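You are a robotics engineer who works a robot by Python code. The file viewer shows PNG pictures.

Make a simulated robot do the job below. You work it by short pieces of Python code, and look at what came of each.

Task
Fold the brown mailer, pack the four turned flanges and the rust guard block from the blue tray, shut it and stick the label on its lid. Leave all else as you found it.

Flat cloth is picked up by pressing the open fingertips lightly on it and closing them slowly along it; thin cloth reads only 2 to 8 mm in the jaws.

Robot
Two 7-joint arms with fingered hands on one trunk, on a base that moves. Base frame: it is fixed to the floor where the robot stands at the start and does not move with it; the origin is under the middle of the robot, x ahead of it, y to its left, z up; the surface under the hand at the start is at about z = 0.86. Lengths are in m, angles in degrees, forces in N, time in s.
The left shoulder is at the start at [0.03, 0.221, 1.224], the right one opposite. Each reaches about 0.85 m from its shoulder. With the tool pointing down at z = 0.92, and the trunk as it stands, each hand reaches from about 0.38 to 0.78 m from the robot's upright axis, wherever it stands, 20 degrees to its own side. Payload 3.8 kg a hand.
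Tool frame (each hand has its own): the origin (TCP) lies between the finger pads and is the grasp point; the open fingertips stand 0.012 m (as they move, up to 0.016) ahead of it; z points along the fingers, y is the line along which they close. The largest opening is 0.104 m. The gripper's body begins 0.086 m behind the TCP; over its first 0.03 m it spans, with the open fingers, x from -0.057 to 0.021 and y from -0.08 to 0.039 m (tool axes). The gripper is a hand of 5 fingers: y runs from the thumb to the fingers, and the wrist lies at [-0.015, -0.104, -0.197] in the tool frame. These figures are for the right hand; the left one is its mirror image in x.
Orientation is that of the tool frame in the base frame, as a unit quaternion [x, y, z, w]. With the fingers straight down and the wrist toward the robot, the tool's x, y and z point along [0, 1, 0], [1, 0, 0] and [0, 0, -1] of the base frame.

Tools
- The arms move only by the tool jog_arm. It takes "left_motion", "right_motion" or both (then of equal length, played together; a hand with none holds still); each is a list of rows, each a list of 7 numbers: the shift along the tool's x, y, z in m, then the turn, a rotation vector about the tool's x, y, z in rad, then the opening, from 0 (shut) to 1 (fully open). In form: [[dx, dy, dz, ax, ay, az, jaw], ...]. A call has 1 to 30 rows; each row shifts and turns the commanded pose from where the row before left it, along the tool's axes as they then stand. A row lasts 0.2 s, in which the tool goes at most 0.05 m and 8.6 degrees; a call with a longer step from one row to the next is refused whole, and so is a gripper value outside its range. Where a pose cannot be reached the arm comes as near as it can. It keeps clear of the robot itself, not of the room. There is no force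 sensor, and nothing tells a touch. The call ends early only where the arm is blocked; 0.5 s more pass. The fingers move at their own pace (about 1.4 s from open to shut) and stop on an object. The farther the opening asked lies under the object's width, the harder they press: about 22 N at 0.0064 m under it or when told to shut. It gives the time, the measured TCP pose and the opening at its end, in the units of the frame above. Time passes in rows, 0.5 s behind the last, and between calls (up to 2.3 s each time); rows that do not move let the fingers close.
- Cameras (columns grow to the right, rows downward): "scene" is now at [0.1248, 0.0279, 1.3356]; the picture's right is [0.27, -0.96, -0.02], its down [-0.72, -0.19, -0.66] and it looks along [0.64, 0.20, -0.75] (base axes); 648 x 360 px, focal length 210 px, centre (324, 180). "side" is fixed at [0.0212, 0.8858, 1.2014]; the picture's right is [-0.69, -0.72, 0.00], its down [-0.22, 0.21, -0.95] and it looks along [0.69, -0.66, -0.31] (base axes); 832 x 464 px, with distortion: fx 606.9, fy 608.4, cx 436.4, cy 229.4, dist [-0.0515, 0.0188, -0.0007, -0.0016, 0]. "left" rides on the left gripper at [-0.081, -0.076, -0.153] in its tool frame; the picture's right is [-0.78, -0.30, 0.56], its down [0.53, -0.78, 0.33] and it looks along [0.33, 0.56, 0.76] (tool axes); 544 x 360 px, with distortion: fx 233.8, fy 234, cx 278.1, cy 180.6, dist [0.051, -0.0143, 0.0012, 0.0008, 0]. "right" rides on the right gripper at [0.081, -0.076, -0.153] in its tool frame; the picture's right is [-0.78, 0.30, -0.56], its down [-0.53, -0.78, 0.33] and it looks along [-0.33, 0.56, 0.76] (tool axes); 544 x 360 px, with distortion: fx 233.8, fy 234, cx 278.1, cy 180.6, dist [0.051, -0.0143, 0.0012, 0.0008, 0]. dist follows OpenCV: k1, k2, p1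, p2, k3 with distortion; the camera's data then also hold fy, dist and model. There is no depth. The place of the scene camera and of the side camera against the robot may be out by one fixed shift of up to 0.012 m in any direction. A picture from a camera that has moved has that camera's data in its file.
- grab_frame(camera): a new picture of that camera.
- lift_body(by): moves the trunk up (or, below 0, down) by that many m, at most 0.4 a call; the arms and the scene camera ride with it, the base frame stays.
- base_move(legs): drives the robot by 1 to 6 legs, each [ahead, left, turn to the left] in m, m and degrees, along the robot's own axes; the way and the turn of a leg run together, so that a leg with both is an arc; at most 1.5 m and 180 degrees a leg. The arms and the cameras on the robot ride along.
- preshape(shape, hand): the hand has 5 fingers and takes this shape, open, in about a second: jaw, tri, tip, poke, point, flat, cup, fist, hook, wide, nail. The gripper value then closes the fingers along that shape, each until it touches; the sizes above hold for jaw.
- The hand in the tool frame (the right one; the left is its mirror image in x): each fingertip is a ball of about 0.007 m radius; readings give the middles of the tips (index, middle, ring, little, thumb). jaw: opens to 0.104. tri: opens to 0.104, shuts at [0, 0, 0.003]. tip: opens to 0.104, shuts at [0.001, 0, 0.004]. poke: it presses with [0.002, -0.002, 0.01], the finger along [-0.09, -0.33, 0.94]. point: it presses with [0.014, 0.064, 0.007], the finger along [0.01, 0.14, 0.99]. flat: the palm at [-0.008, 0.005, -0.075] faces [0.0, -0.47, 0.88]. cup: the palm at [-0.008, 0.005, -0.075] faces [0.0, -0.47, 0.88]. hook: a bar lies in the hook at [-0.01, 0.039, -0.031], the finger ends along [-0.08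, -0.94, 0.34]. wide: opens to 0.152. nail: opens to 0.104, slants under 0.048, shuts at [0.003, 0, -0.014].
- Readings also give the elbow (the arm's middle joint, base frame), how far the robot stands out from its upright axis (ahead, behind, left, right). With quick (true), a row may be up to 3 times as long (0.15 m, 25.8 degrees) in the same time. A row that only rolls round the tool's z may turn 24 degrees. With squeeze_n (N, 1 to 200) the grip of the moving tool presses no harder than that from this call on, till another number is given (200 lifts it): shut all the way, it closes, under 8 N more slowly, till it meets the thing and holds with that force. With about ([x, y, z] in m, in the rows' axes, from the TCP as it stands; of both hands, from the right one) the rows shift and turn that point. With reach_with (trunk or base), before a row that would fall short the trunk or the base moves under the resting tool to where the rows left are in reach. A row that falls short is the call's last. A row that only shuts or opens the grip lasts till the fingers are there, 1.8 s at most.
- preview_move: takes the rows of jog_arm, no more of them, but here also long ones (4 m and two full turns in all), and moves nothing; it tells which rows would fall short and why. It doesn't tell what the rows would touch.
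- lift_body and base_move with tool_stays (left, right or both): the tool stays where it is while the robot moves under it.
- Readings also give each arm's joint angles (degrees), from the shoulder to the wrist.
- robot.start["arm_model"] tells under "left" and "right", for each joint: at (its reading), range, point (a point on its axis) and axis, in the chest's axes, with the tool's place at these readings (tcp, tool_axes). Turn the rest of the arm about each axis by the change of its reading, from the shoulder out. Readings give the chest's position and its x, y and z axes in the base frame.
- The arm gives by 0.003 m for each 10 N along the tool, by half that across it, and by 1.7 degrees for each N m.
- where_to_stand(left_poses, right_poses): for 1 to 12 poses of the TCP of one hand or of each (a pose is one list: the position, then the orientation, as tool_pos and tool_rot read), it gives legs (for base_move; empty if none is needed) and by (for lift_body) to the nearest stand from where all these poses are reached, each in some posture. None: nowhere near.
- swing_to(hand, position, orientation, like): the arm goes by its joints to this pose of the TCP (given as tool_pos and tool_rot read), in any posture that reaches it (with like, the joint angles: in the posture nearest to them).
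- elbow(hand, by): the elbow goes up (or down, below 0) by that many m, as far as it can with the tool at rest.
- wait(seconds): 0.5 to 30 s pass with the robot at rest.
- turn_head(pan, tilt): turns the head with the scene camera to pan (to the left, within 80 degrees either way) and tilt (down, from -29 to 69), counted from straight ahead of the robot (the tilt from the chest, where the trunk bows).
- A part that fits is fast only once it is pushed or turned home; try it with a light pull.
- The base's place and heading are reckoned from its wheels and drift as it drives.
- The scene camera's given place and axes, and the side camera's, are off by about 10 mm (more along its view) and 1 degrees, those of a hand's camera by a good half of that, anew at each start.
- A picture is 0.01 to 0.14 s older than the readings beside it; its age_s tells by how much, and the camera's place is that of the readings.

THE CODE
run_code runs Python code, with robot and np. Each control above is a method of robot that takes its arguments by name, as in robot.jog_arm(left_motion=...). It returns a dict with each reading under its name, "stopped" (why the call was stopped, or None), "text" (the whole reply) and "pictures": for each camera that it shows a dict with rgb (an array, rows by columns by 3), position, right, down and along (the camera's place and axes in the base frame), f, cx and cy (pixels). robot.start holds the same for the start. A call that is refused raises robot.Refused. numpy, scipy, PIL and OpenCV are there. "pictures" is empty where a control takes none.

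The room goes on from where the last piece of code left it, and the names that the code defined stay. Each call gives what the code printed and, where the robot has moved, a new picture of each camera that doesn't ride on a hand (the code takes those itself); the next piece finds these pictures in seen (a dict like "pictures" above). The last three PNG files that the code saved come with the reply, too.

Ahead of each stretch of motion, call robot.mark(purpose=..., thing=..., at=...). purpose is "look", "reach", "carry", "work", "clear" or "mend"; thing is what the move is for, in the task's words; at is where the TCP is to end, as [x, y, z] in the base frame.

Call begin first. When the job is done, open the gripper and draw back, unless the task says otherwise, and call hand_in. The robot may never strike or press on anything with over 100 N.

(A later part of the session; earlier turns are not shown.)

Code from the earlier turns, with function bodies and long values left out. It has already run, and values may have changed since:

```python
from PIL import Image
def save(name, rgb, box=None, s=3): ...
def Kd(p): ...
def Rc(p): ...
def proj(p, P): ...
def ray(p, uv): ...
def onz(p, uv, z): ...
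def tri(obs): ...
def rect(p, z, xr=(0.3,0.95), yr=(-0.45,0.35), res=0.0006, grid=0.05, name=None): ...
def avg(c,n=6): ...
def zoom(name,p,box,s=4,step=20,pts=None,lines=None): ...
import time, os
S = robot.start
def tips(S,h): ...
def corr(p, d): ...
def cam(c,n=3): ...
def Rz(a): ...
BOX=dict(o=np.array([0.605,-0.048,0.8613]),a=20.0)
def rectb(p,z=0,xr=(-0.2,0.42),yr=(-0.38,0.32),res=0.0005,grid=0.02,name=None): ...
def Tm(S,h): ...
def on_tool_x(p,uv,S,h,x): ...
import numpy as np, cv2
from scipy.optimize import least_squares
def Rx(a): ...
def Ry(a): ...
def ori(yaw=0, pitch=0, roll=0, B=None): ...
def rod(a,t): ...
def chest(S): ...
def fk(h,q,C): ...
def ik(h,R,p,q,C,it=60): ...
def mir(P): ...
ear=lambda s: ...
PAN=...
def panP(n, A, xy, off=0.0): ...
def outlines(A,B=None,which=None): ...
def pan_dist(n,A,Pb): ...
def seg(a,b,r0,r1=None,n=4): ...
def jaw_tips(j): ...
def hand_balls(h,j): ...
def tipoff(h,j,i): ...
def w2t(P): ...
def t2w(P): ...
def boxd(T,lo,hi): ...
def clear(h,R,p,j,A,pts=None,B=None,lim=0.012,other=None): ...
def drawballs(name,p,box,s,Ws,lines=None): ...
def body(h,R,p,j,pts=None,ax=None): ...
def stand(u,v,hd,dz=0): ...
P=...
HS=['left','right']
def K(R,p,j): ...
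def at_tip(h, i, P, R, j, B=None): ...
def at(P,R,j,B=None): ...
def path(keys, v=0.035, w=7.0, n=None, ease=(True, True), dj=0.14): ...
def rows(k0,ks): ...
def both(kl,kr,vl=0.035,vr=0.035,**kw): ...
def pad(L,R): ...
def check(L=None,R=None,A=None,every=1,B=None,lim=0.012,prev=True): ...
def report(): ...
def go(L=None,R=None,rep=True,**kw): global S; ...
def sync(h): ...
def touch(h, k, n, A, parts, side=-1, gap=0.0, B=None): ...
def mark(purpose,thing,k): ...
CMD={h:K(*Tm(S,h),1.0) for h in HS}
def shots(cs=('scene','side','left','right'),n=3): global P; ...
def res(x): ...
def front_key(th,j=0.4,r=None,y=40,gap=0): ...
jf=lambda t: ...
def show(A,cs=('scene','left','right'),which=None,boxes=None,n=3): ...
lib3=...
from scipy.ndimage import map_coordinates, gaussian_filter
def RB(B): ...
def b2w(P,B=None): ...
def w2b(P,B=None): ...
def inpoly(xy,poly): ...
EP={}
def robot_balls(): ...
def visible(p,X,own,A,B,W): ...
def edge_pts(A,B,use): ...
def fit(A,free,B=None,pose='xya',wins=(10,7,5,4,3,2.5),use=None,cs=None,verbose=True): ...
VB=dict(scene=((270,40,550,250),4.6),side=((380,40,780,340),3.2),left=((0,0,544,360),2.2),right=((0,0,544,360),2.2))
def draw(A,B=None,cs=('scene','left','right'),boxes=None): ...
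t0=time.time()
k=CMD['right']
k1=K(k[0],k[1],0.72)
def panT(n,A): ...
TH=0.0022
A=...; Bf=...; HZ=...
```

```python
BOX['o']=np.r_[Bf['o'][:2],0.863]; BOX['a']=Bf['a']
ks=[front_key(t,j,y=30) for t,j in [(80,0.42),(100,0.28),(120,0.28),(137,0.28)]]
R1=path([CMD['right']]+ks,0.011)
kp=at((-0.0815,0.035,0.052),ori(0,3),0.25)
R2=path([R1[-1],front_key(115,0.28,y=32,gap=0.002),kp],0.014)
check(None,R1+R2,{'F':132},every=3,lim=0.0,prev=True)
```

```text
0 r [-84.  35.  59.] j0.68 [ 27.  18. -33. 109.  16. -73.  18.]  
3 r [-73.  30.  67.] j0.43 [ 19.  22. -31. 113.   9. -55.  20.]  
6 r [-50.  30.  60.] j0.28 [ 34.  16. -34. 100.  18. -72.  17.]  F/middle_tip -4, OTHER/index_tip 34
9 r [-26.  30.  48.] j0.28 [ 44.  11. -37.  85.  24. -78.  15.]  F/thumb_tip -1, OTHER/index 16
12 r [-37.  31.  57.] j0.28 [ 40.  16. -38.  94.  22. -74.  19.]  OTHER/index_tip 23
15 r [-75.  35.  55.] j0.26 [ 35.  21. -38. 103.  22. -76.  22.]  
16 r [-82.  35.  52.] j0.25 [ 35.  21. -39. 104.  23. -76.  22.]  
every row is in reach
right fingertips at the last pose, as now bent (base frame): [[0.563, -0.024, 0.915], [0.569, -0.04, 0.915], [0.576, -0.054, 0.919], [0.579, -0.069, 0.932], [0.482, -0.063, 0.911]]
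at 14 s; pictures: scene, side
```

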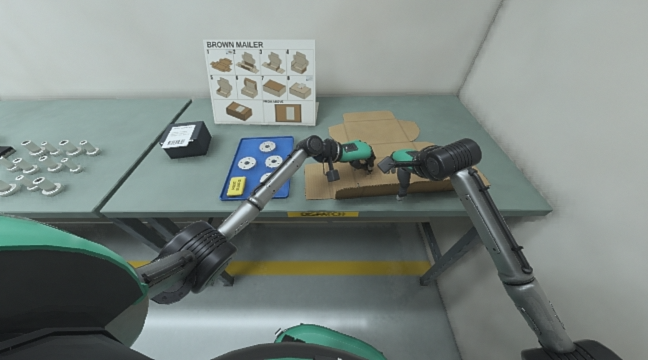

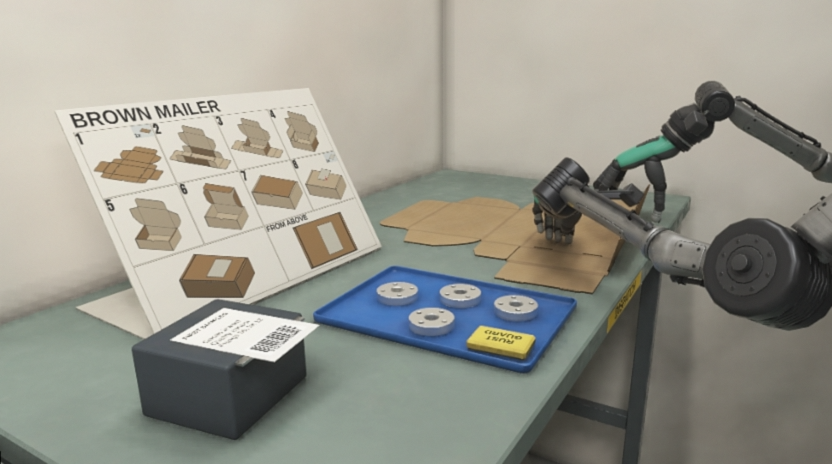

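```python
def fk2(th,ph,j,y=30,r=56,gap=0):
    A={'F':th}; return touch('right',at_tip('right',4,panP('F',A,(-79.5-r,y),-0.009),ori(0,ph),j),'F',A,['thumb'],gap=gap)
R1=path([CMD['right'],fk2(90,3,0.35,y=33),fk2(113,1,0.28),fk2(127,-1,0.28),fk2(137,-2,0.28)],0.011)
mark('work','brown mailer: front wall',R1[-1]); go(None,R1)
shots(); A1,B1=fit({'F':131},['F'],pose='xyazpr')
R2=path([R1[-1],fk2(118,0,0.28,y=32,gap=0.002),kp],0.014)
mark('reach','brown mailer: front wall',kp); go(None,R2)
shots(); A,Bf=fit({'F':88},['F'],wins=(12,8,5,4,3)); draw(A,Bf)
```

```text
left box [12.  79.  11.1] off cmd (box axes, mm) [ 0.2 -1.8  7.1] 0.6 deg w 0.0001 [32.4, 14.6, -24.2, 77.0, 66.0, -49.6, -49.1] elbow [-0.17  0.44  0.13]
right box [-21.5  29.5  50.2] off cmd (box axes, mm) [ 0.9 -0.5  4.6] 0.1 deg w 0.0348 [45.4, 11.6, -38.4, 84.0, 24.8, -76.5, 16.1] elbow [-0.28 -0.1   0.16]
t 16.7 stopped None chest [-0.0102, 0.0003, 1.2269] [0.0024, -0.0018, -0.0]
fit table [144.6   7.5   1.7] a 22.5 p -0.4 r 0.3 F=130.0(0.3) n [288, 473, 192, 246] med 0.58
left box [11.8 78.8 11.1] off cmd (box axes, mm) [ 0.  -2.   7.1] 0.6 deg w 0.0001 [32.4, 14.7, -24.2, 77.0, 66.0, -49.6, -49.0] elbow [-0.17  0.44  0.13]
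right box [-82.3  33.6  53.8] off cmd (box axes, mm) [-0.8 -1.4  1.8] 0.2 deg w 0.0255 [34.6, 20.9, -37.9, 104.8, 22.2, -77.1, 21.8] elbow [-0.33 -0.13  0.13]
t 19.3 stopped None chest [-0.0099, 0.0003, 1.2269] [0.0024, -0.0018, -0.0]
fit table [145.6   9.    2.2] a 22.7 p 0.0 r 0.0 F=93.1(0.2) n [347, 466, 269, 248] med 0.60
at 19 s; pictures: scene, side, a.png, b.png, c.png
```

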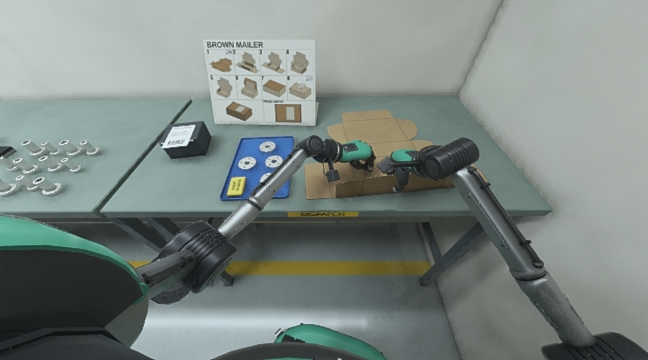

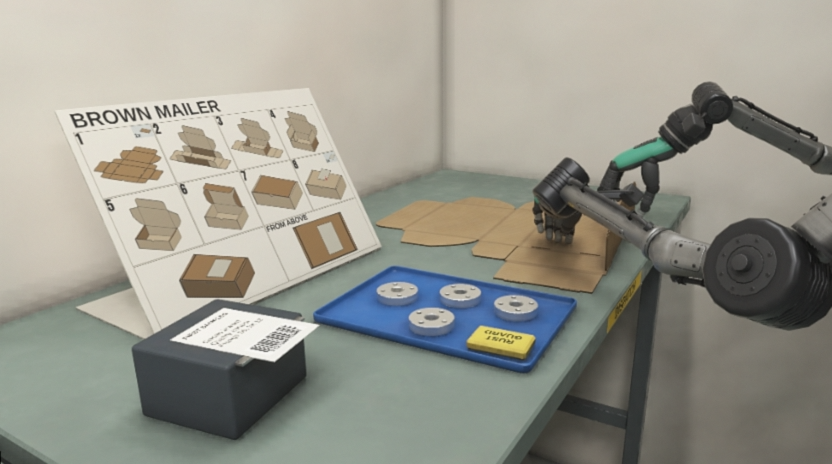

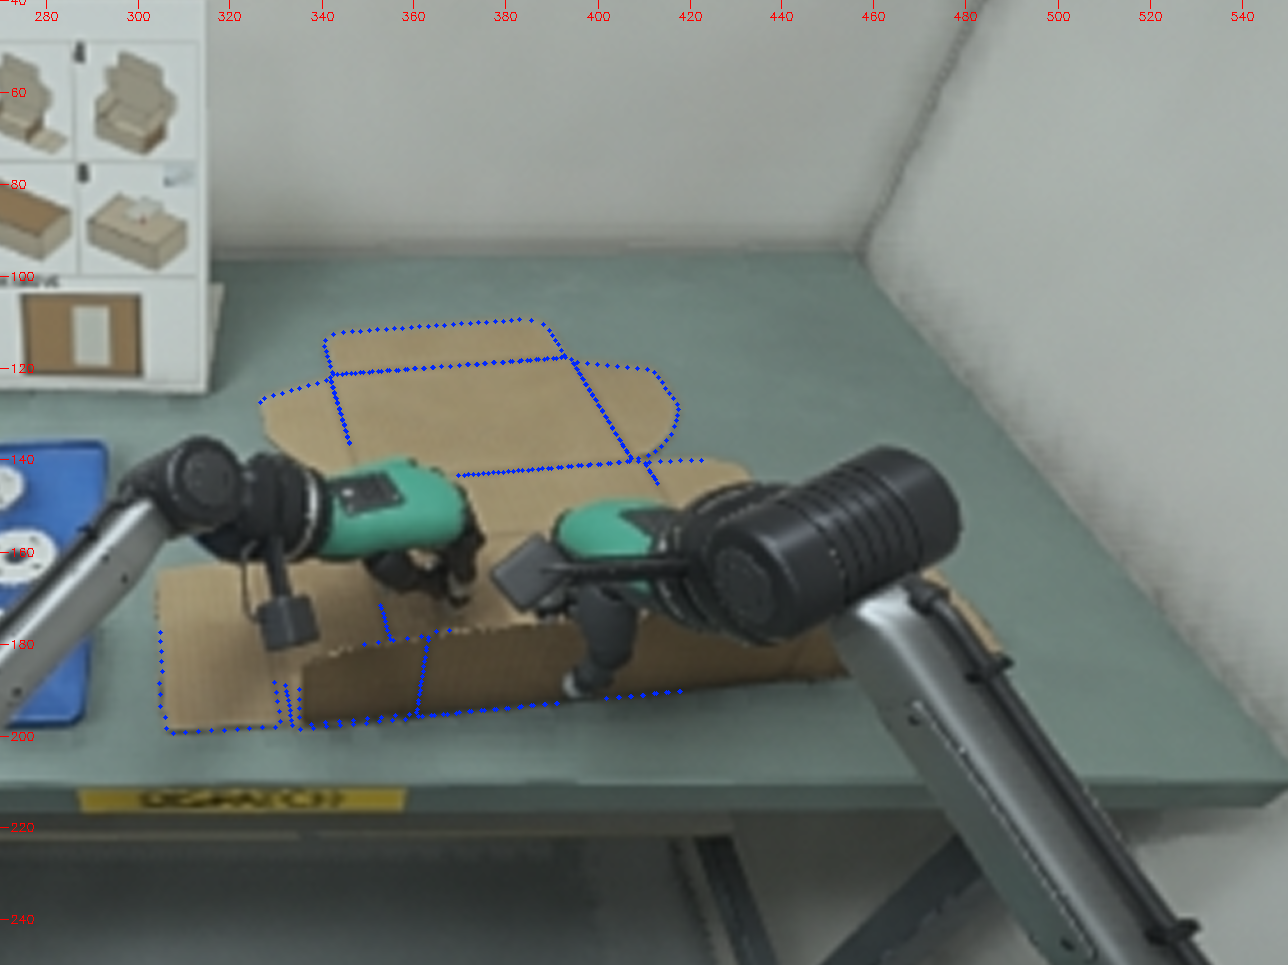

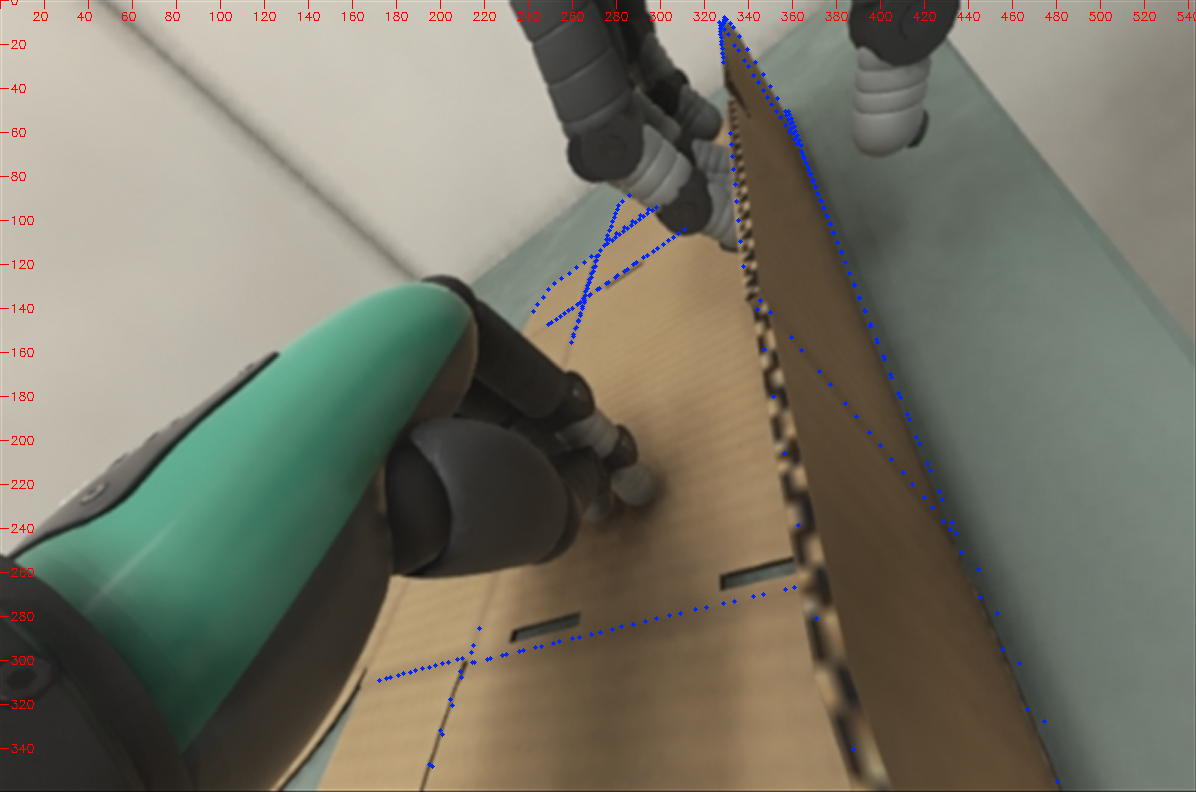

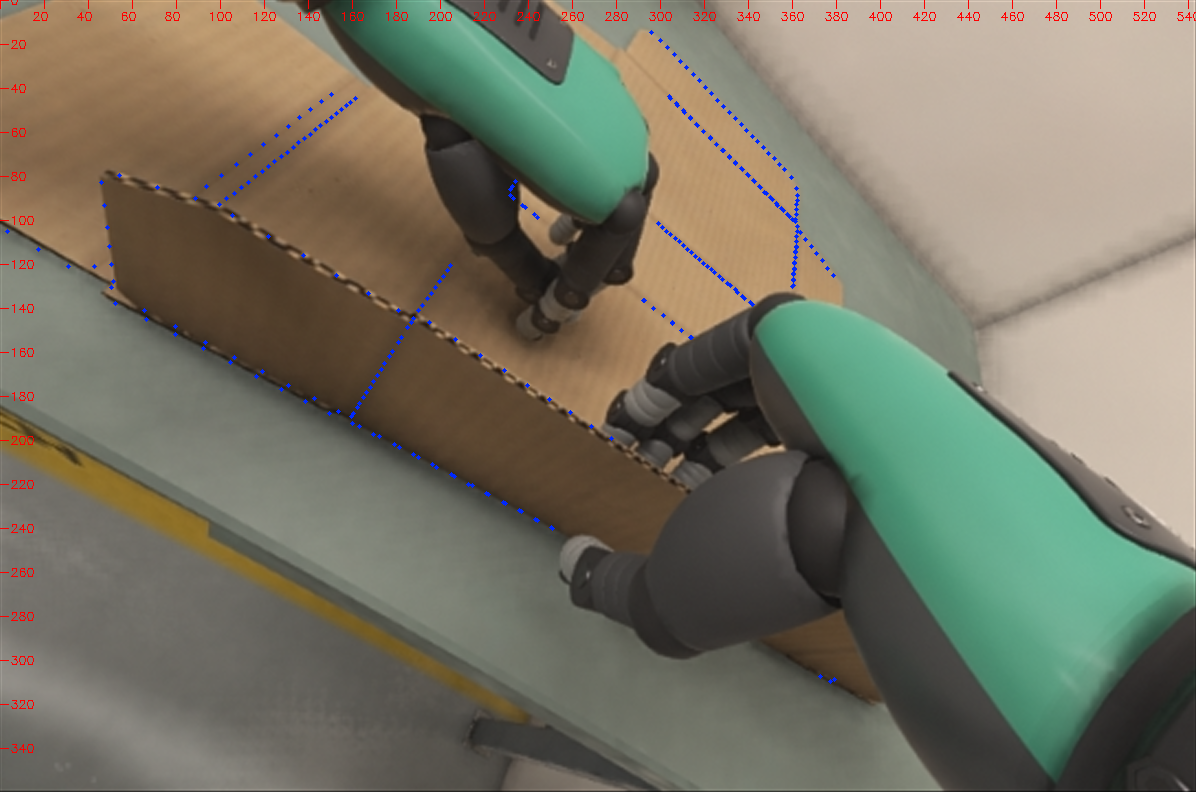

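```python
BOX['o']=np.r_[Bf['o'][:2],0.863]; BOX['a']=Bf['a']
A={'F':93}
BP=dict(o=t2w([0.052,0.005,0.0022]),a=16.0)
kp=at((-0.0775,0.036,0.050),ori(0,0),0.08)
R=path([CMD['right'],kp],0.004); R+=[K(kp[0],kp[1],0.0)]*2
kw=at((0.135,0.30,0.075),ori(-60,0,B=BP),0.9,BP)
k=CMD['left']
L=[k]*3+path([k,K(k[0],k[1]+[0,0,0.03]+Rz(BOX['a'])@np.array([0.006,0.012,0]),0.05),at((0.05,0.2,0.075),ori(-70,14),0.45),kw],[0.02,0.035,0.035])
check(L,R,A,every=2)
```

```text
0 l [10. 80.  4.] j0.00 [ 32.  15. -24.  76.  67. -49. -50.]  table/thumb_tip -8, base/thumb_tip -8
0 r [-83.  36.  52.] j0.22 [ 35.  21. -38. 104.  23. -77.  22.]  F/little_tip 4
2 l [10. 80.  4.] j0.00 [ 32.  15. -24.  76.  67. -49. -50.]  table/thumb_tip -8, base/thumb_tip -8
2 r [-79.  36.  50.] j0.11 [ 37.  20. -40. 101.  25. -78.  21.]  F/index_tip 3
4 l [14. 88. 28.] j0.03 [ 33.  16. -24.  79.  66. -52. -47.]  
4 r [-77.  36.  50.] j0.00 [ 38.  21. -40. 100.  26. -78.  22.]  F/middle_tip -2
6 l [ 29. 132.  58.] j0.19 [ 34.  22. -22.  86.  65. -57. -39.]  
6 r [-77.  36.  50.] j0.00 [ 39.  21. -41. 100.  26. -78.  22.]  F/middle_tip -2
8 l [ 50. 201.  75.] j0.45 [ 35.  30. -19.  89.  62. -65. -31.]  
8 r [-77.  36.  50.] j0.00 [ 40.  22. -42. 100.  27. -77.  23.]  F/middle_tip -2
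10 l [ 66. 256.  75.] j0.72 [ 38.  35. -20.  87.  63. -72. -29.]  
10 r [-77.  36.  50.] j0.00 [ 40.  22. -43. 100.  27. -77.  23.]  F/middle_tip -2
12 l [ 76. 289.  75.] j0.90 [ 41.  37. -22.  84.  63. -76. -29.]  
12 r [-77.  36.  50.] j0.00 [ 41.  23. -43. 100.  28. -77.  24.]  F/middle_tip -2
every row is in reach
left fingertips at the last pose, as now bent (base frame): [[0.568, 0.246, 0.937], [0.583, 0.256, 0.937], [0.595, 0.266, 0.938], [0.606, 0.277, 0.951], [0.584, 0.241, 0.944]]
right fingertips at the last pose, as now bent (base frame): [[0.546, -0.03, 0.911], [0.553, -0.045, 0.911], [0.56, -0.06, 0.914], [0.568, -0.074, 0.927], [0.511, -0.051, 0.912]]
at 19 s; pictures: scene, side
```

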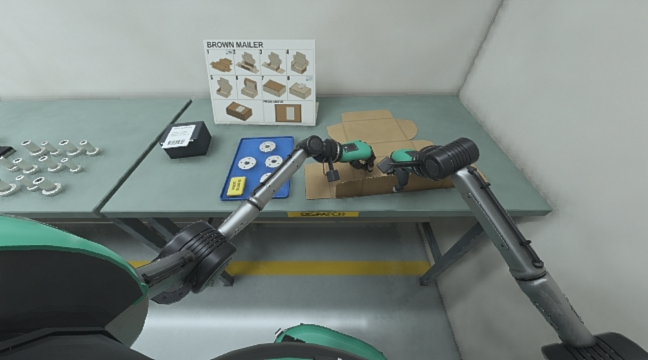

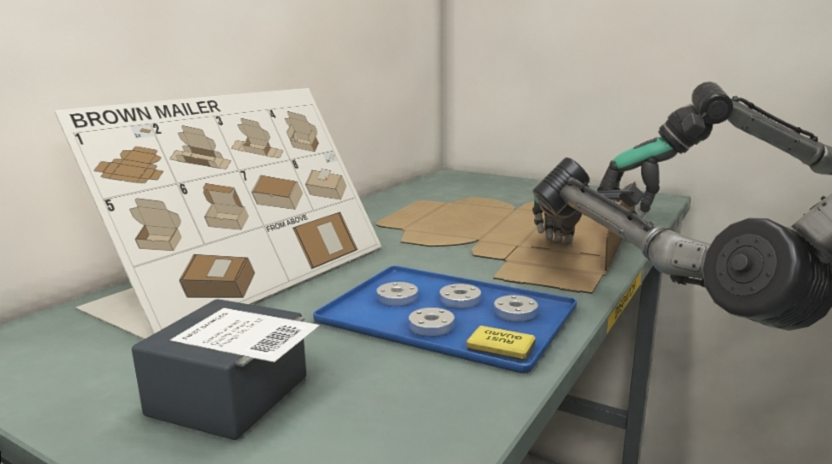

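```python
mark('reach','brown mailer: lid and back wall',kw); go(L,R)
print(S['right_fingertips'])
S=robot.preshape(shape='flat',hand='left'); report(); print(S['left_fingertips'], S['text'][:200])
shots(); A,Bf=fit(A,['F']); draw(A,Bf,cs=('scene','side','left'),boxes=dict(side=((300,40,700,340),3.2),scene=((250,60,480,230),5.5)))
```

```text
left box [ 75.4 288.3  74.9] off cmd (box axes, mm) [-0.1 -0.8 -0.1] 0.1 deg w 0.052 [40.5, 36.0, -19.6, 84.4, 61.7, -77.5, -29.9] elbow [-0.14  0.54  0.18]
right box [-77.1  34.3  51.7] off cmd (box axes, mm) [ 0.4 -1.7  1.7] 0.4 deg w 0.0 [37.2, 19.3, -38.2, 100.7, 24.6, -78.6, 19.7] elbow [-0.32 -0.12  0.14]
t 22.5 stopped None chest [-0.0105, 0.0009, 1.2261] [0.0024, -0.0018, -0.0]
[[0.0076, 0.0056, 0.0038], [-0.0109, 0.0047, 0.0035], [-0.0269, 0.0045, -0.0002], [-0.0405, 0.003, -0.0122], [0.0015, -0.0071, 0.0033]]
left box [ 75.3 287.8  74.9] off cmd (box axes, mm) [-0.2 -1.3 -0.1] 0.1 deg w 0.0 [40.5, 36.0, -19.6, 84.4, 61.6, -77.5, -29.8] elbow [-0.14  0.54  0.18]
right box [-77.1  34.4  51.7] off cmd (box axes, mm) [ 0.4 -1.6  1.7] 0.4 deg w 0.0 [37.2, 19.3, -38.2, 100.7, 24.7, -78.6, 19.7] elbow [-0.32 -0.12  0.14]
t 23.5 stopped None chest [-0.0105, 0.0009, 1.2261] [0.0024, -0.0018, -0.0]
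[[-0.0112, 0.0926, -0.0195], [0.0107, 0.1037, -0.0172], [0.0319, 0.0924, -0.0188], [0.0528, 0.0723, -0.0316], [-0.0478, 0.0522, -0.0453]] t: 23.5
left_tool_pos: [0.5737, 0.2491, 0.9379]
left_tool_rot: [0.921, 0.39, 0.0, 0.0]
left_grip_width: 0.0
left_shape: flat
left_fingertips: [[-0.0112, 0.0926, -0.0195], [0.0107, 0.1037, -0.0172], [0
fit table [144.9   6.4   2.2] a 20.5 p 0.0 r 0.0 F=88.6(0.2) n [559, 525, 352, 454] med 0.50
at 23 s; pictures: scene, side, a.png, b.png, c.png
```

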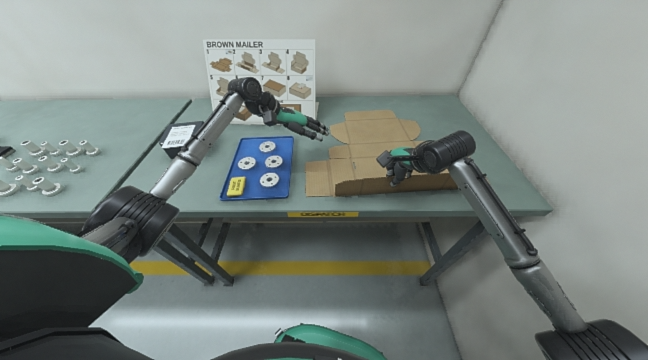

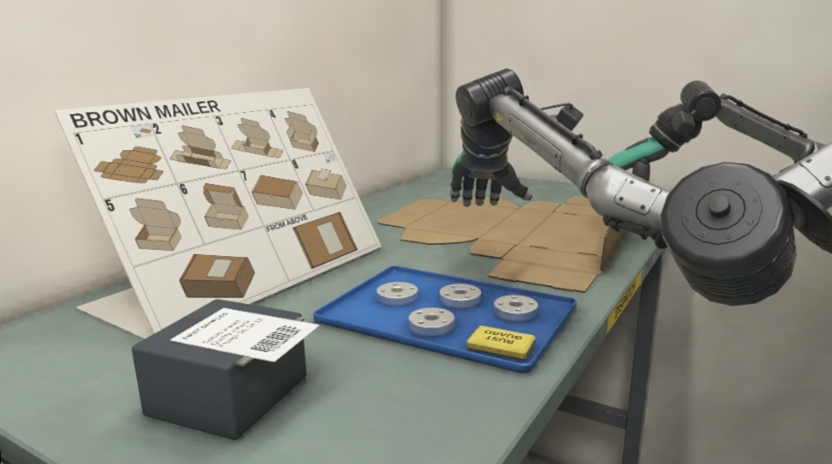

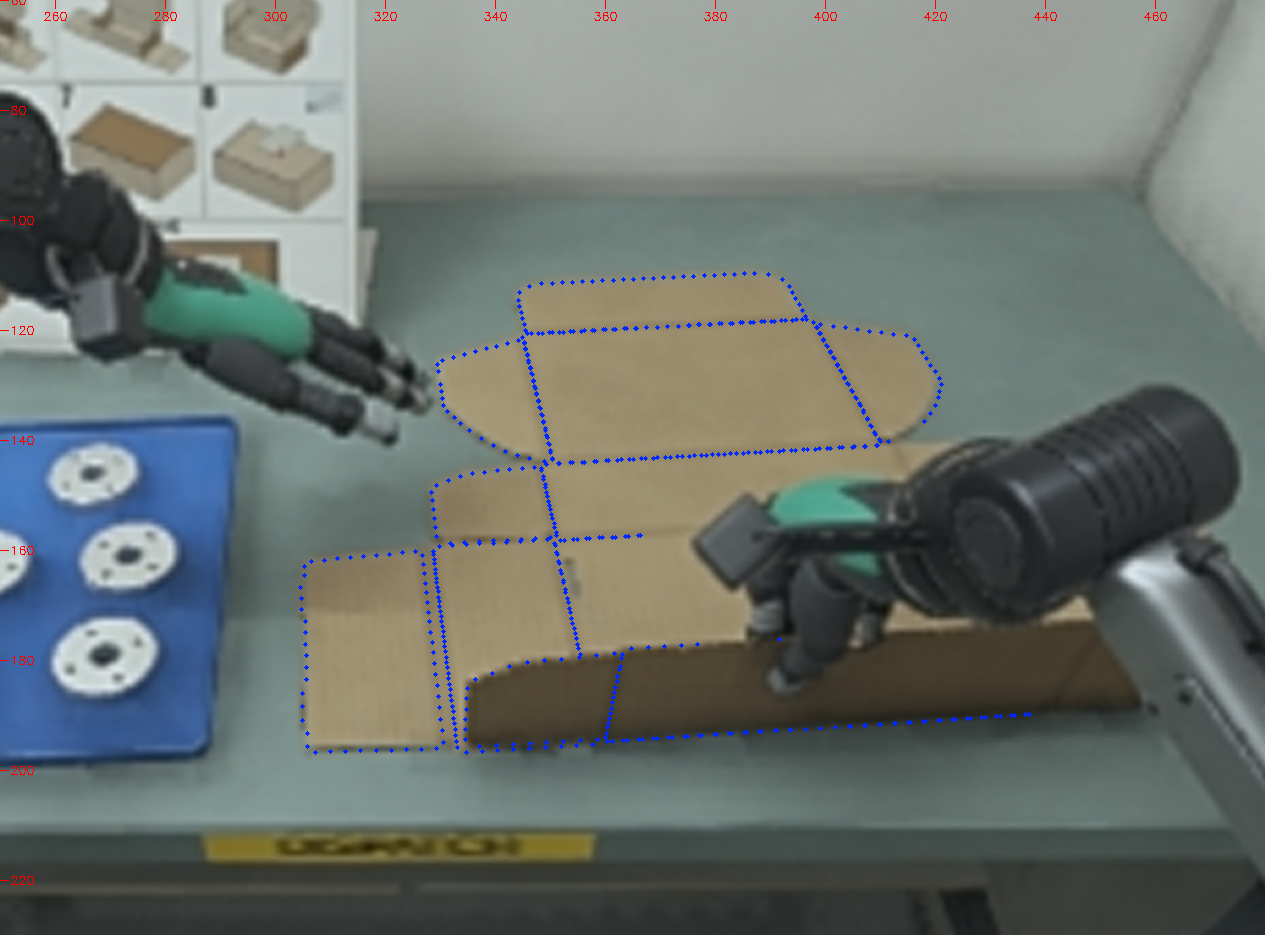

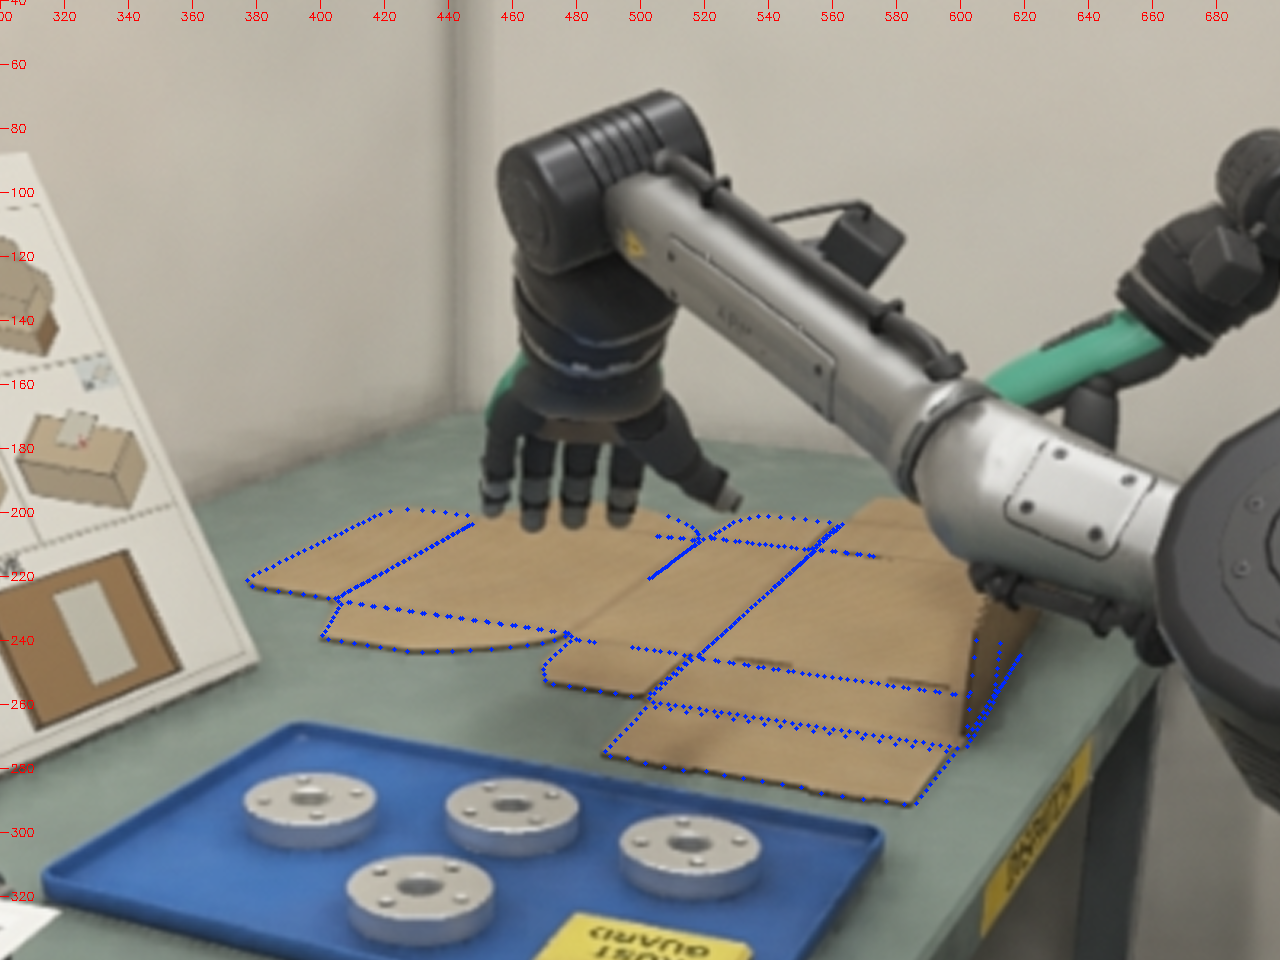

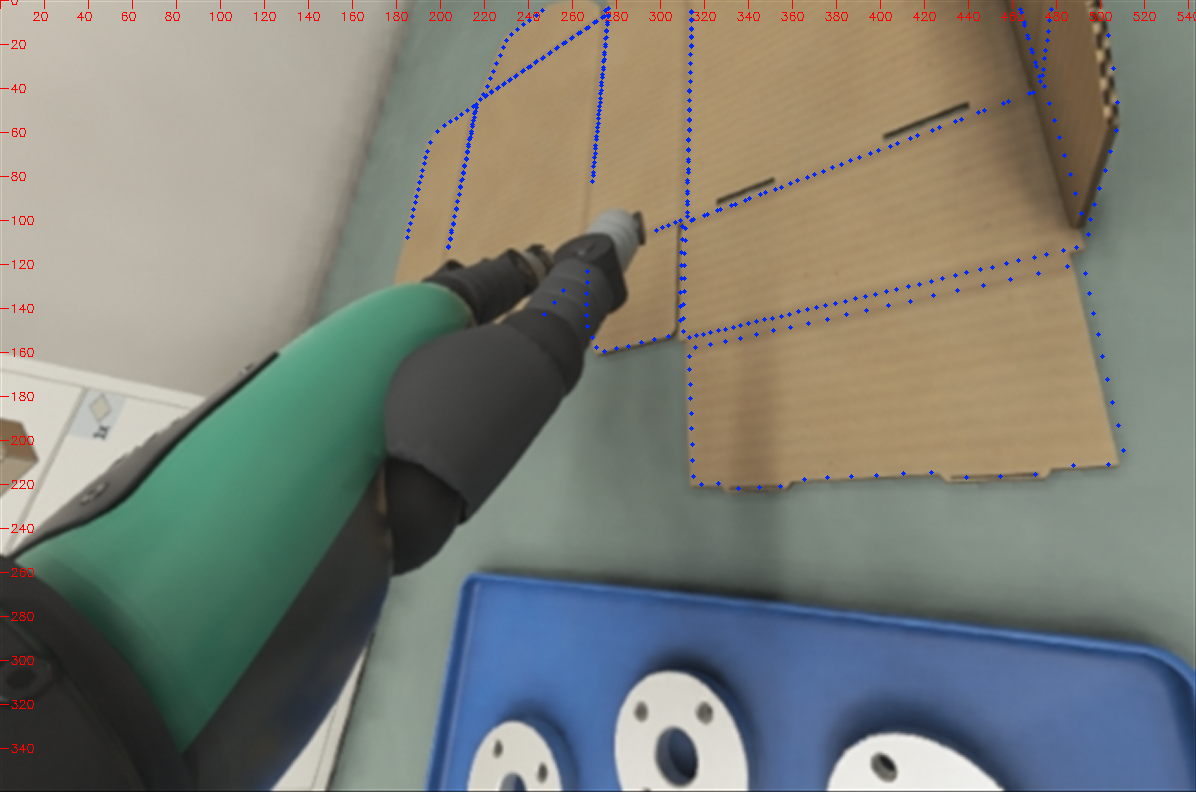

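```python
BOX['o']=np.r_[Bf['o'][:2],0.863]; BOX['a']=Bf['a']
SH={'left':'flat','right':'jaw'}
SHT={'flat':np.array([[0.0112,0.0926,-0.0195],[-0.0107,0.1037,-0.0172],[-0.0319,0.0924,-0.0188],[-0.0528,0.0723,-0.0316],[0.0478,0.0522,-0.0453]])}
_hb=hand_balls
def hand_balls(h,j):
    if SH[h]=='jaw': return _hb(h,j)
    b,lab=_hb('right',j); keep=[i for i,l in enumerate(lab) if l in('palm','wrist','cam')]
    out=[b[i] for i in keep]; lab=[lab[i] for i in keep]; T=SHT[SH[h]]
    def add(L,n): out.extend(L); lab.extend([n]*len(L))
    for i,(n,x) in enumerate(zip(['index','middle','ring','little'],(0.006,-0.011,-0.028,-0.043))):
        mcp=np.array([x,0.026,-0.08]); add([np.r_[T[i],0.007]],n+'_tip'); add(seg(T[i],mcp,0.007,0.011,8)[1:],n)
    add([np.r_[T[4],0.008]],'thumb_tip'); add(seg(T[4],(0.008,-0.03,-0.098),0.008,0.016,8)[1:],'thumb')
    out=np.array(out)
    if h=='left': out[:,0]*=-1
    return out,lab
def tipoff(h,j,i):
    t=(jaw_tips(j) if SH[h]=='jaw' else SHT[SH[h]])[i].copy()
    if h=='left': t[0]*=-1
    return t
CMD['left']=K(CMD['left'][0],CMD['left'][1],1.0)
gripP=w2b(CMD['right'][1]); print(gripP)
kdown=at(gripP,ori(2.2,0,B=BP),0,BP)
kup=at(gripP+[0.012,0,0.092],ori(2.2,-4,B=BP),0,BP)
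k=CMD['right']
R=path([k,K(ori(0.5,-2),k[1]*0.5+kup[1]*0.5+[0,0,0.006],0),kup],0.018)
Bup=dict(o=BP['o']+[0,0,0.072],a=16,p=15)
check(None,R,None,every=2)
print(clear('left',*CMD['left'],{'F':90,'B':5,'lid':3},B=Bup,lim=0.05))
```

```text
[-0.0779  0.0356  0.05  ]
0 r [-82.  36.  56.] j0.00 [ 38.  20. -39. 102.  25. -80.  21.]  
2 r [-99.  39.  80.] j0.00 [ 39.  22. -39. 107.  27. -85.  24.]  
4 r [-119.   41.  105.] j0.00 [ 41.  24. -40. 112.  29. -90.  28.]  
6 r [-141.   44.  128.] j0.00 [ 44.  27. -41. 117.  33. -95.  33.]  
8 r [-156.   46.  142.] j0.00 [ 48.  30. -44. 120.  37. -97.  39.]  
every row is in reach
right fingertips at the last pose, as now bent (base frame): [[0.456, -0.052, 1.002], [0.461, -0.069, 1.003], [0.466, -0.085, 1.006], [0.47, -0.098, 1.018], [0.446, -0.061, 1.004]]
at 23 s; pictures: scene, side
```

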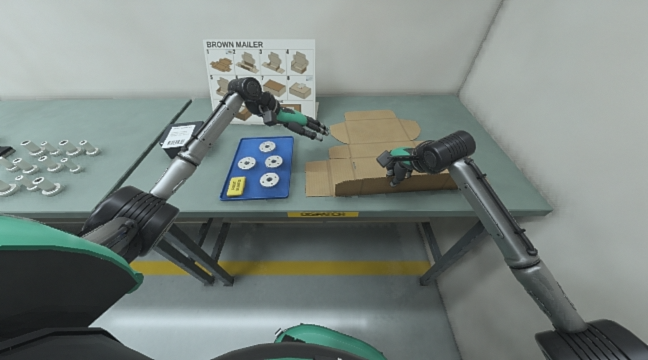

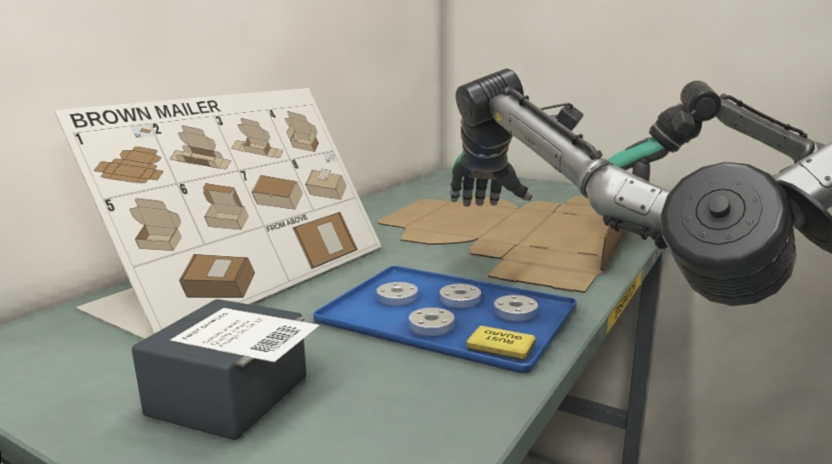

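```python
mark('work','brown mailer: tilt the blank',kup); go(None,R)
shots(); 
A,Bup=fit({'F':90,'B':4,'lid':3},['F','B','lid','T','OL','OR'],B=Bup,pose='xyzapr',wins=(22,16,12,8,5,4,3))
draw(A,Bup,cs=('scene','side','left'),boxes=dict(side=((360,60,760,340),3.2),scene=((270,70,540,250),5)))
print(w2t(b2w(panP('WL',A,[(181,153),(200,167),(222,178.5),(280,178.5),(200,112)]),Bup))*1000)
print(w2t(b2w(panP('BL',A,[(85,195),(137,195),(152,120)]),Bup))*1000)
```

```text
left box [ 65.1 293.1  74.8] off cmd (box axes, mm) [-0.  -1.4 -0.2] 0.1 deg w 0.0 [40.5, 36.0, -19.6, 84.4, 61.6, -77.4, -29.9] elbow [-0.14  0.54  0.18]
right box [-154.7   45.7  144. ] off cmd (box axes, mm) [ 1.  -0.7  2. ] 0.2 deg w 0.0 [39.4, 20.6, -34.2, 120.0, 28.0, -103.2, 29.1] elbow [-0.31 -0.13  0.15]
t 25.8 stopped None chest [-0.0104, 0.0008, 1.2261] [0.0024, -0.0018, -0.0]
fit table [52.7  1.7 74.7] a 12.2 p 13.1 r -0.3 F=86.1(0.3) B=3.3(0.3) lid=-0.6(0.3) T=-0.8(0.2) OL=1.4(0.1) OR=-0.9(1.7) n [434, 232, 267, 447] med 0.40
[[239.4133 142.8004  37.4643]
 [258.9705 155.5476  33.9965]
 [281.3115 165.6069  30.0037]
 [338.2524 161.8723  19.622 ]
 [255.4187 100.6631  34.2594]]
[[147.7621 190.8981  53.7891]
 [198.8997 187.5465  44.9737]
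 [208.8076 111.7372  42.7892]]
at 26 s; pictures: scene, side, a.png, b.png, c.png
```

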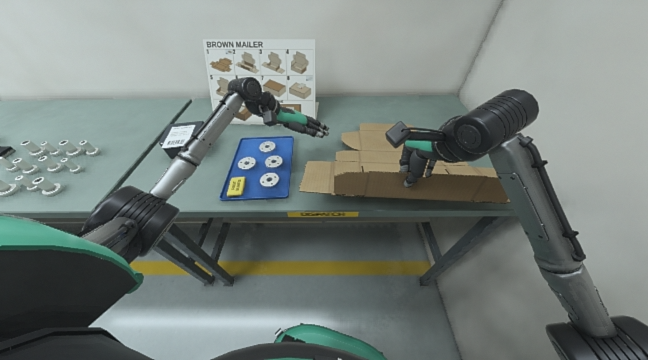

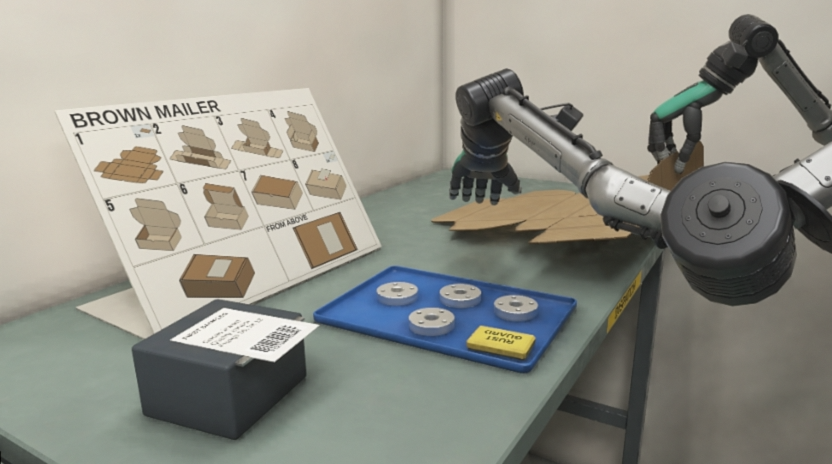

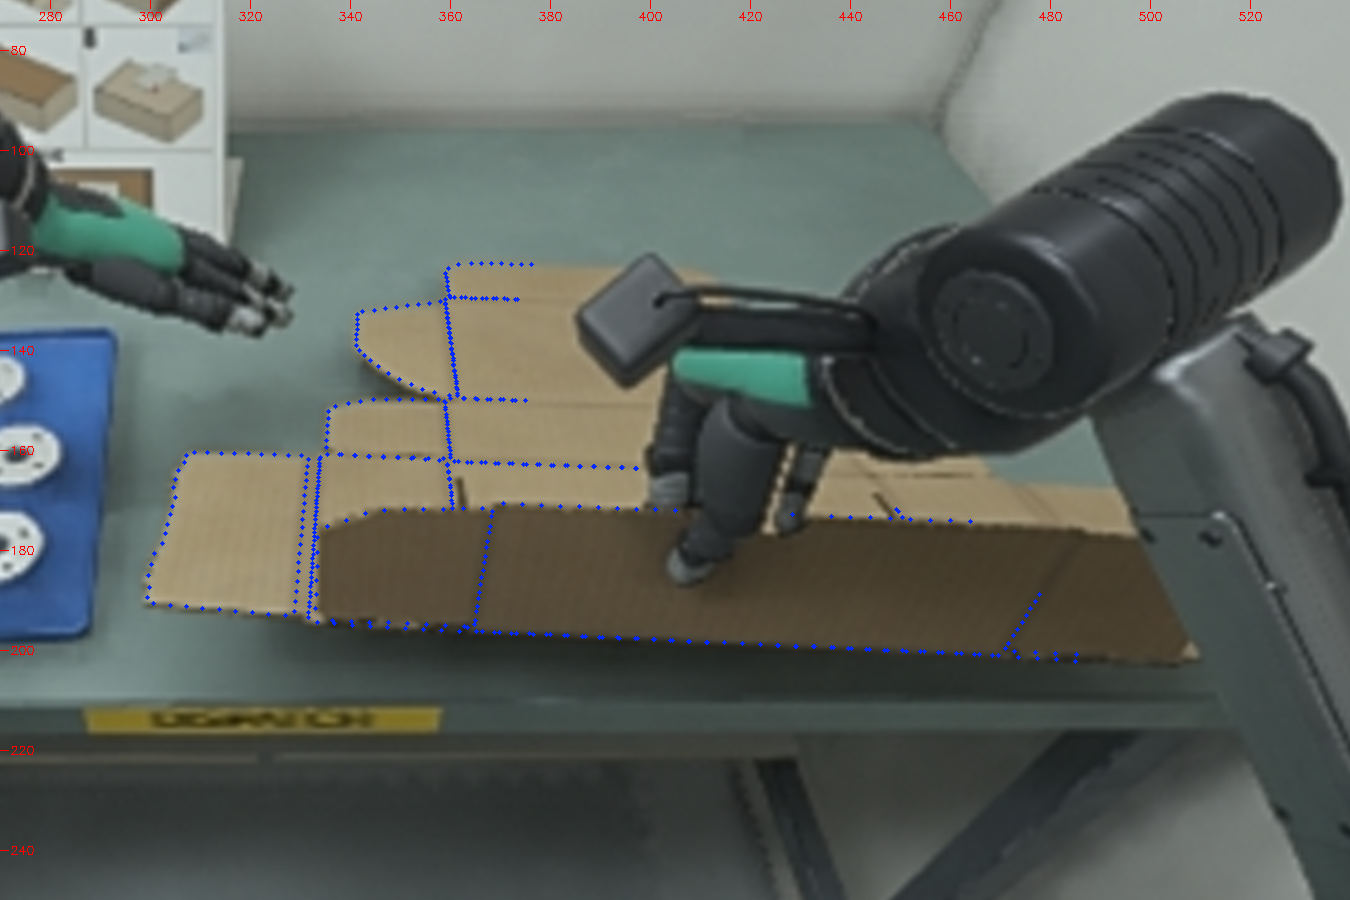

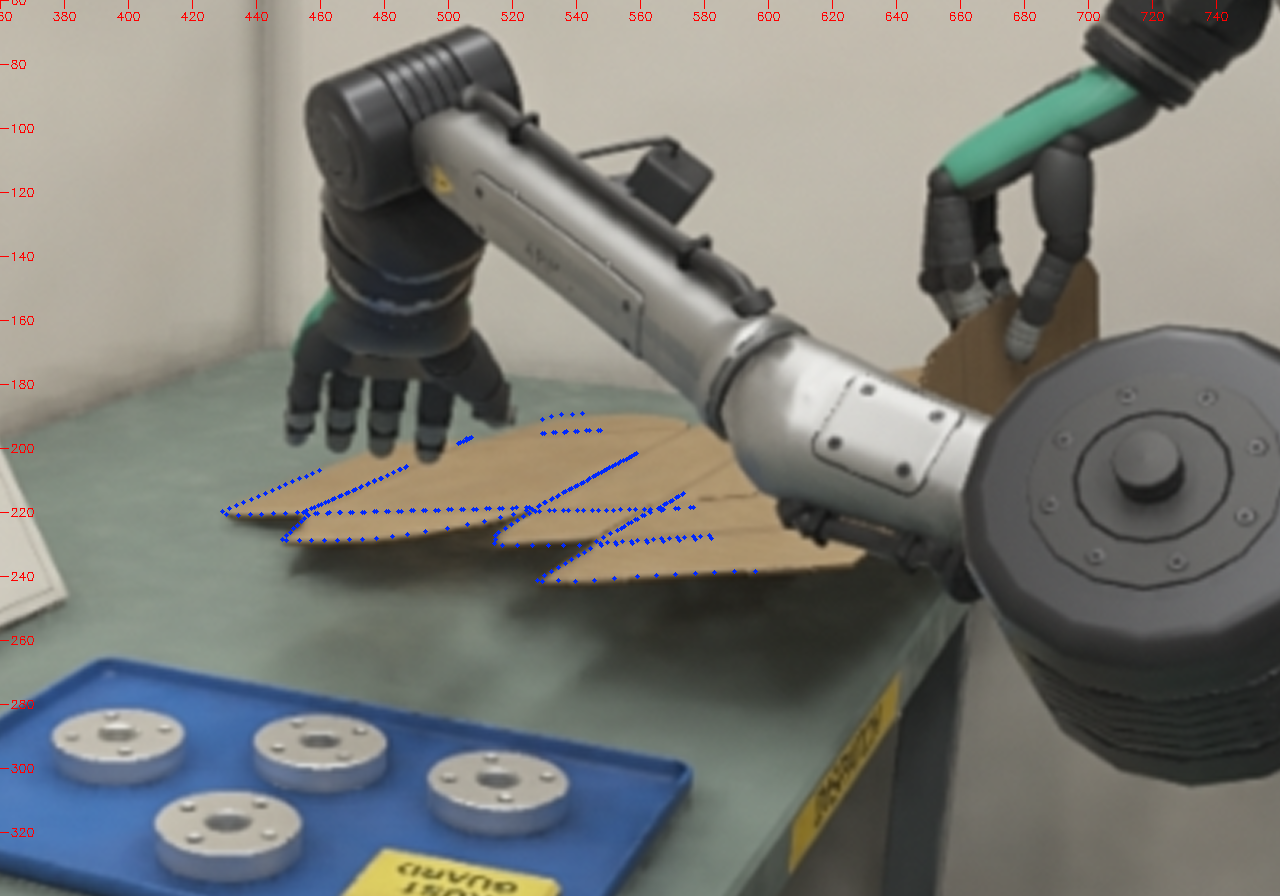

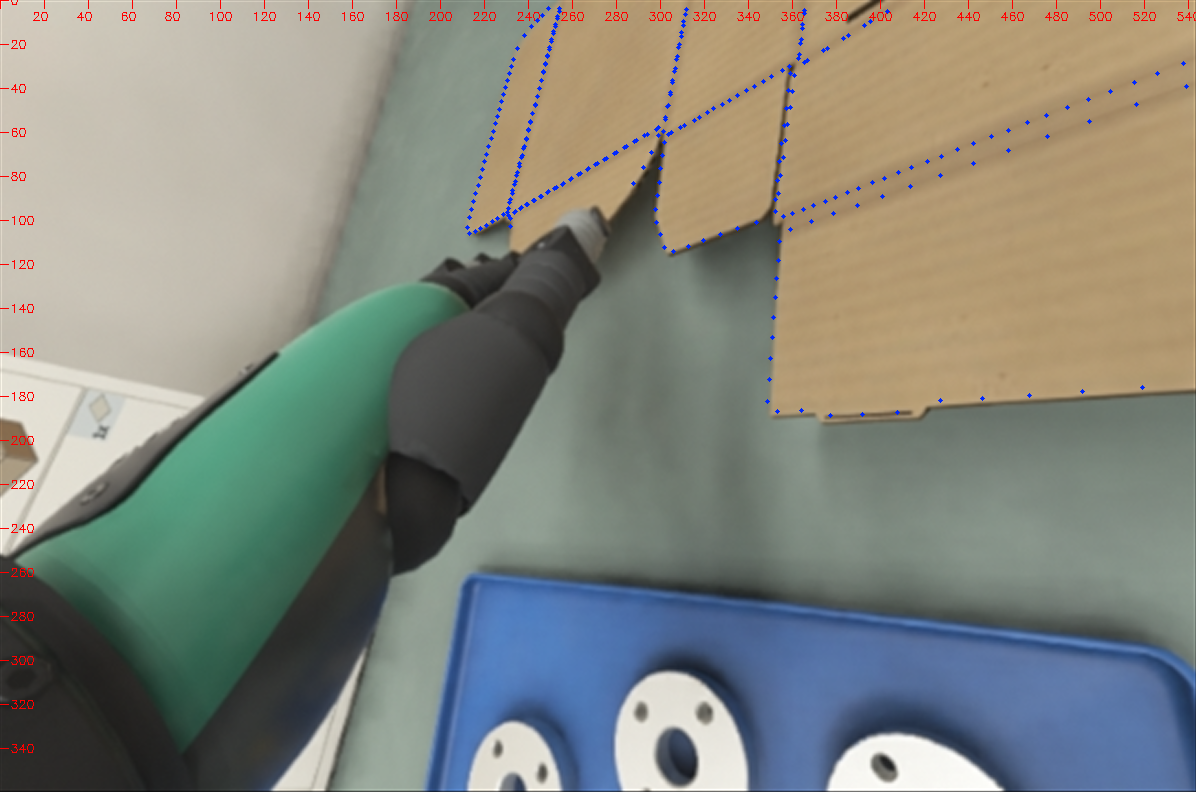

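```python
print(S['left_fingertips'])
SHT['flat']=np.array(S['left_fingertips'])*[-1,1,1]
Aup=dict(A)
RW=ori(-72,17,B=BP)
k1=at_tip('left',0,(0.198,0.205,0.03),ori(-68,13,B=BP),1,BP)
k2=at_tip('left',0,(0.208,0.172,0.011),RW,1,BP)
k3=at_tip('left',0,(0.219,0.134,0.0095),RW,1,BP)
L=path([CMD['left'],k1,k2,k3],[0.025,0.018,0.014])
check(L,None,Aup,B=Bup)
print(w2b(k3[1]+SHT['flat']*[-1,1,1]@k3[0].T,BP)*1000)
```

```text
[[-0.0115, 0.0928, -0.0199], [0.0115, 0.1061, -0.0205], [0.0332, 0.0973, -0.0239], [0.0541, 0.0735, -0.0335], [-0.0405, 0.0576, -0.0465]]
0 l [118. 311.  19.] j1.00 [ 40.  36. -19.  82.  63. -75. -33.]  
1 l [132. 309.  -1.] j1.00 [ 38.  34. -19.  78.  66. -70. -40.]  
2 l [148. 307. -20.] j1.00 [ 38.  32. -18.  72.  70. -67. -49.]  
3 l [162. 305. -36.] j1.00 [ 39.  30. -17.  64.  73. -65. -57.]  
4 l [175. 302. -47.] j1.00 [ 42.  27. -17.  57.  76. -64. -65.]  
5 l [185. 290. -57.] j1.00 [ 45.  24. -17.  48.  78. -64. -72.]  
6 l [193. 275. -63.] j1.00 [ 49.  21. -17.  41.  79. -64. -77.]  table/index_tip 7, WL/middle_tip 8
7 l [199. 262. -64.] j1.00 [ 51.  19. -17.  37.  79. -63. -79.]  table/index_tip 6, WL/middle_tip 3
8 l [204. 249. -63.] j1.00 [ 53.  17. -18.  33.  79. -62. -80.]  table/index_tip 5, WL/middle -1
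9 l [207. 239. -63.] j1.00 [ 56.  16. -18.  29.  79. -61. -81.]  table/index_tip 5, WL/middle -6
10 l [209. 233. -62.] j1.00 [ 57.  15. -18.  28.  78. -60. -82.]  table/index_tip 5, WL/middle -6
every row is in reach
left fingertips at the last pose, as now bent (base frame): [[0.699, 0.112, 0.874], [0.725, 0.115, 0.878], [0.738, 0.135, 0.879], [0.741, 0.168, 0.88], [0.651, 0.131, 0.889]]
[[219.     134.       9.5   ]
 [244.7504 129.1779  13.9623]
 [262.4806 144.8326  14.6409]
 [274.4571 175.6065  16.863 ]
 [178.614  164.4494  24.6462]]
at 26 s; pictures: scene, side
```

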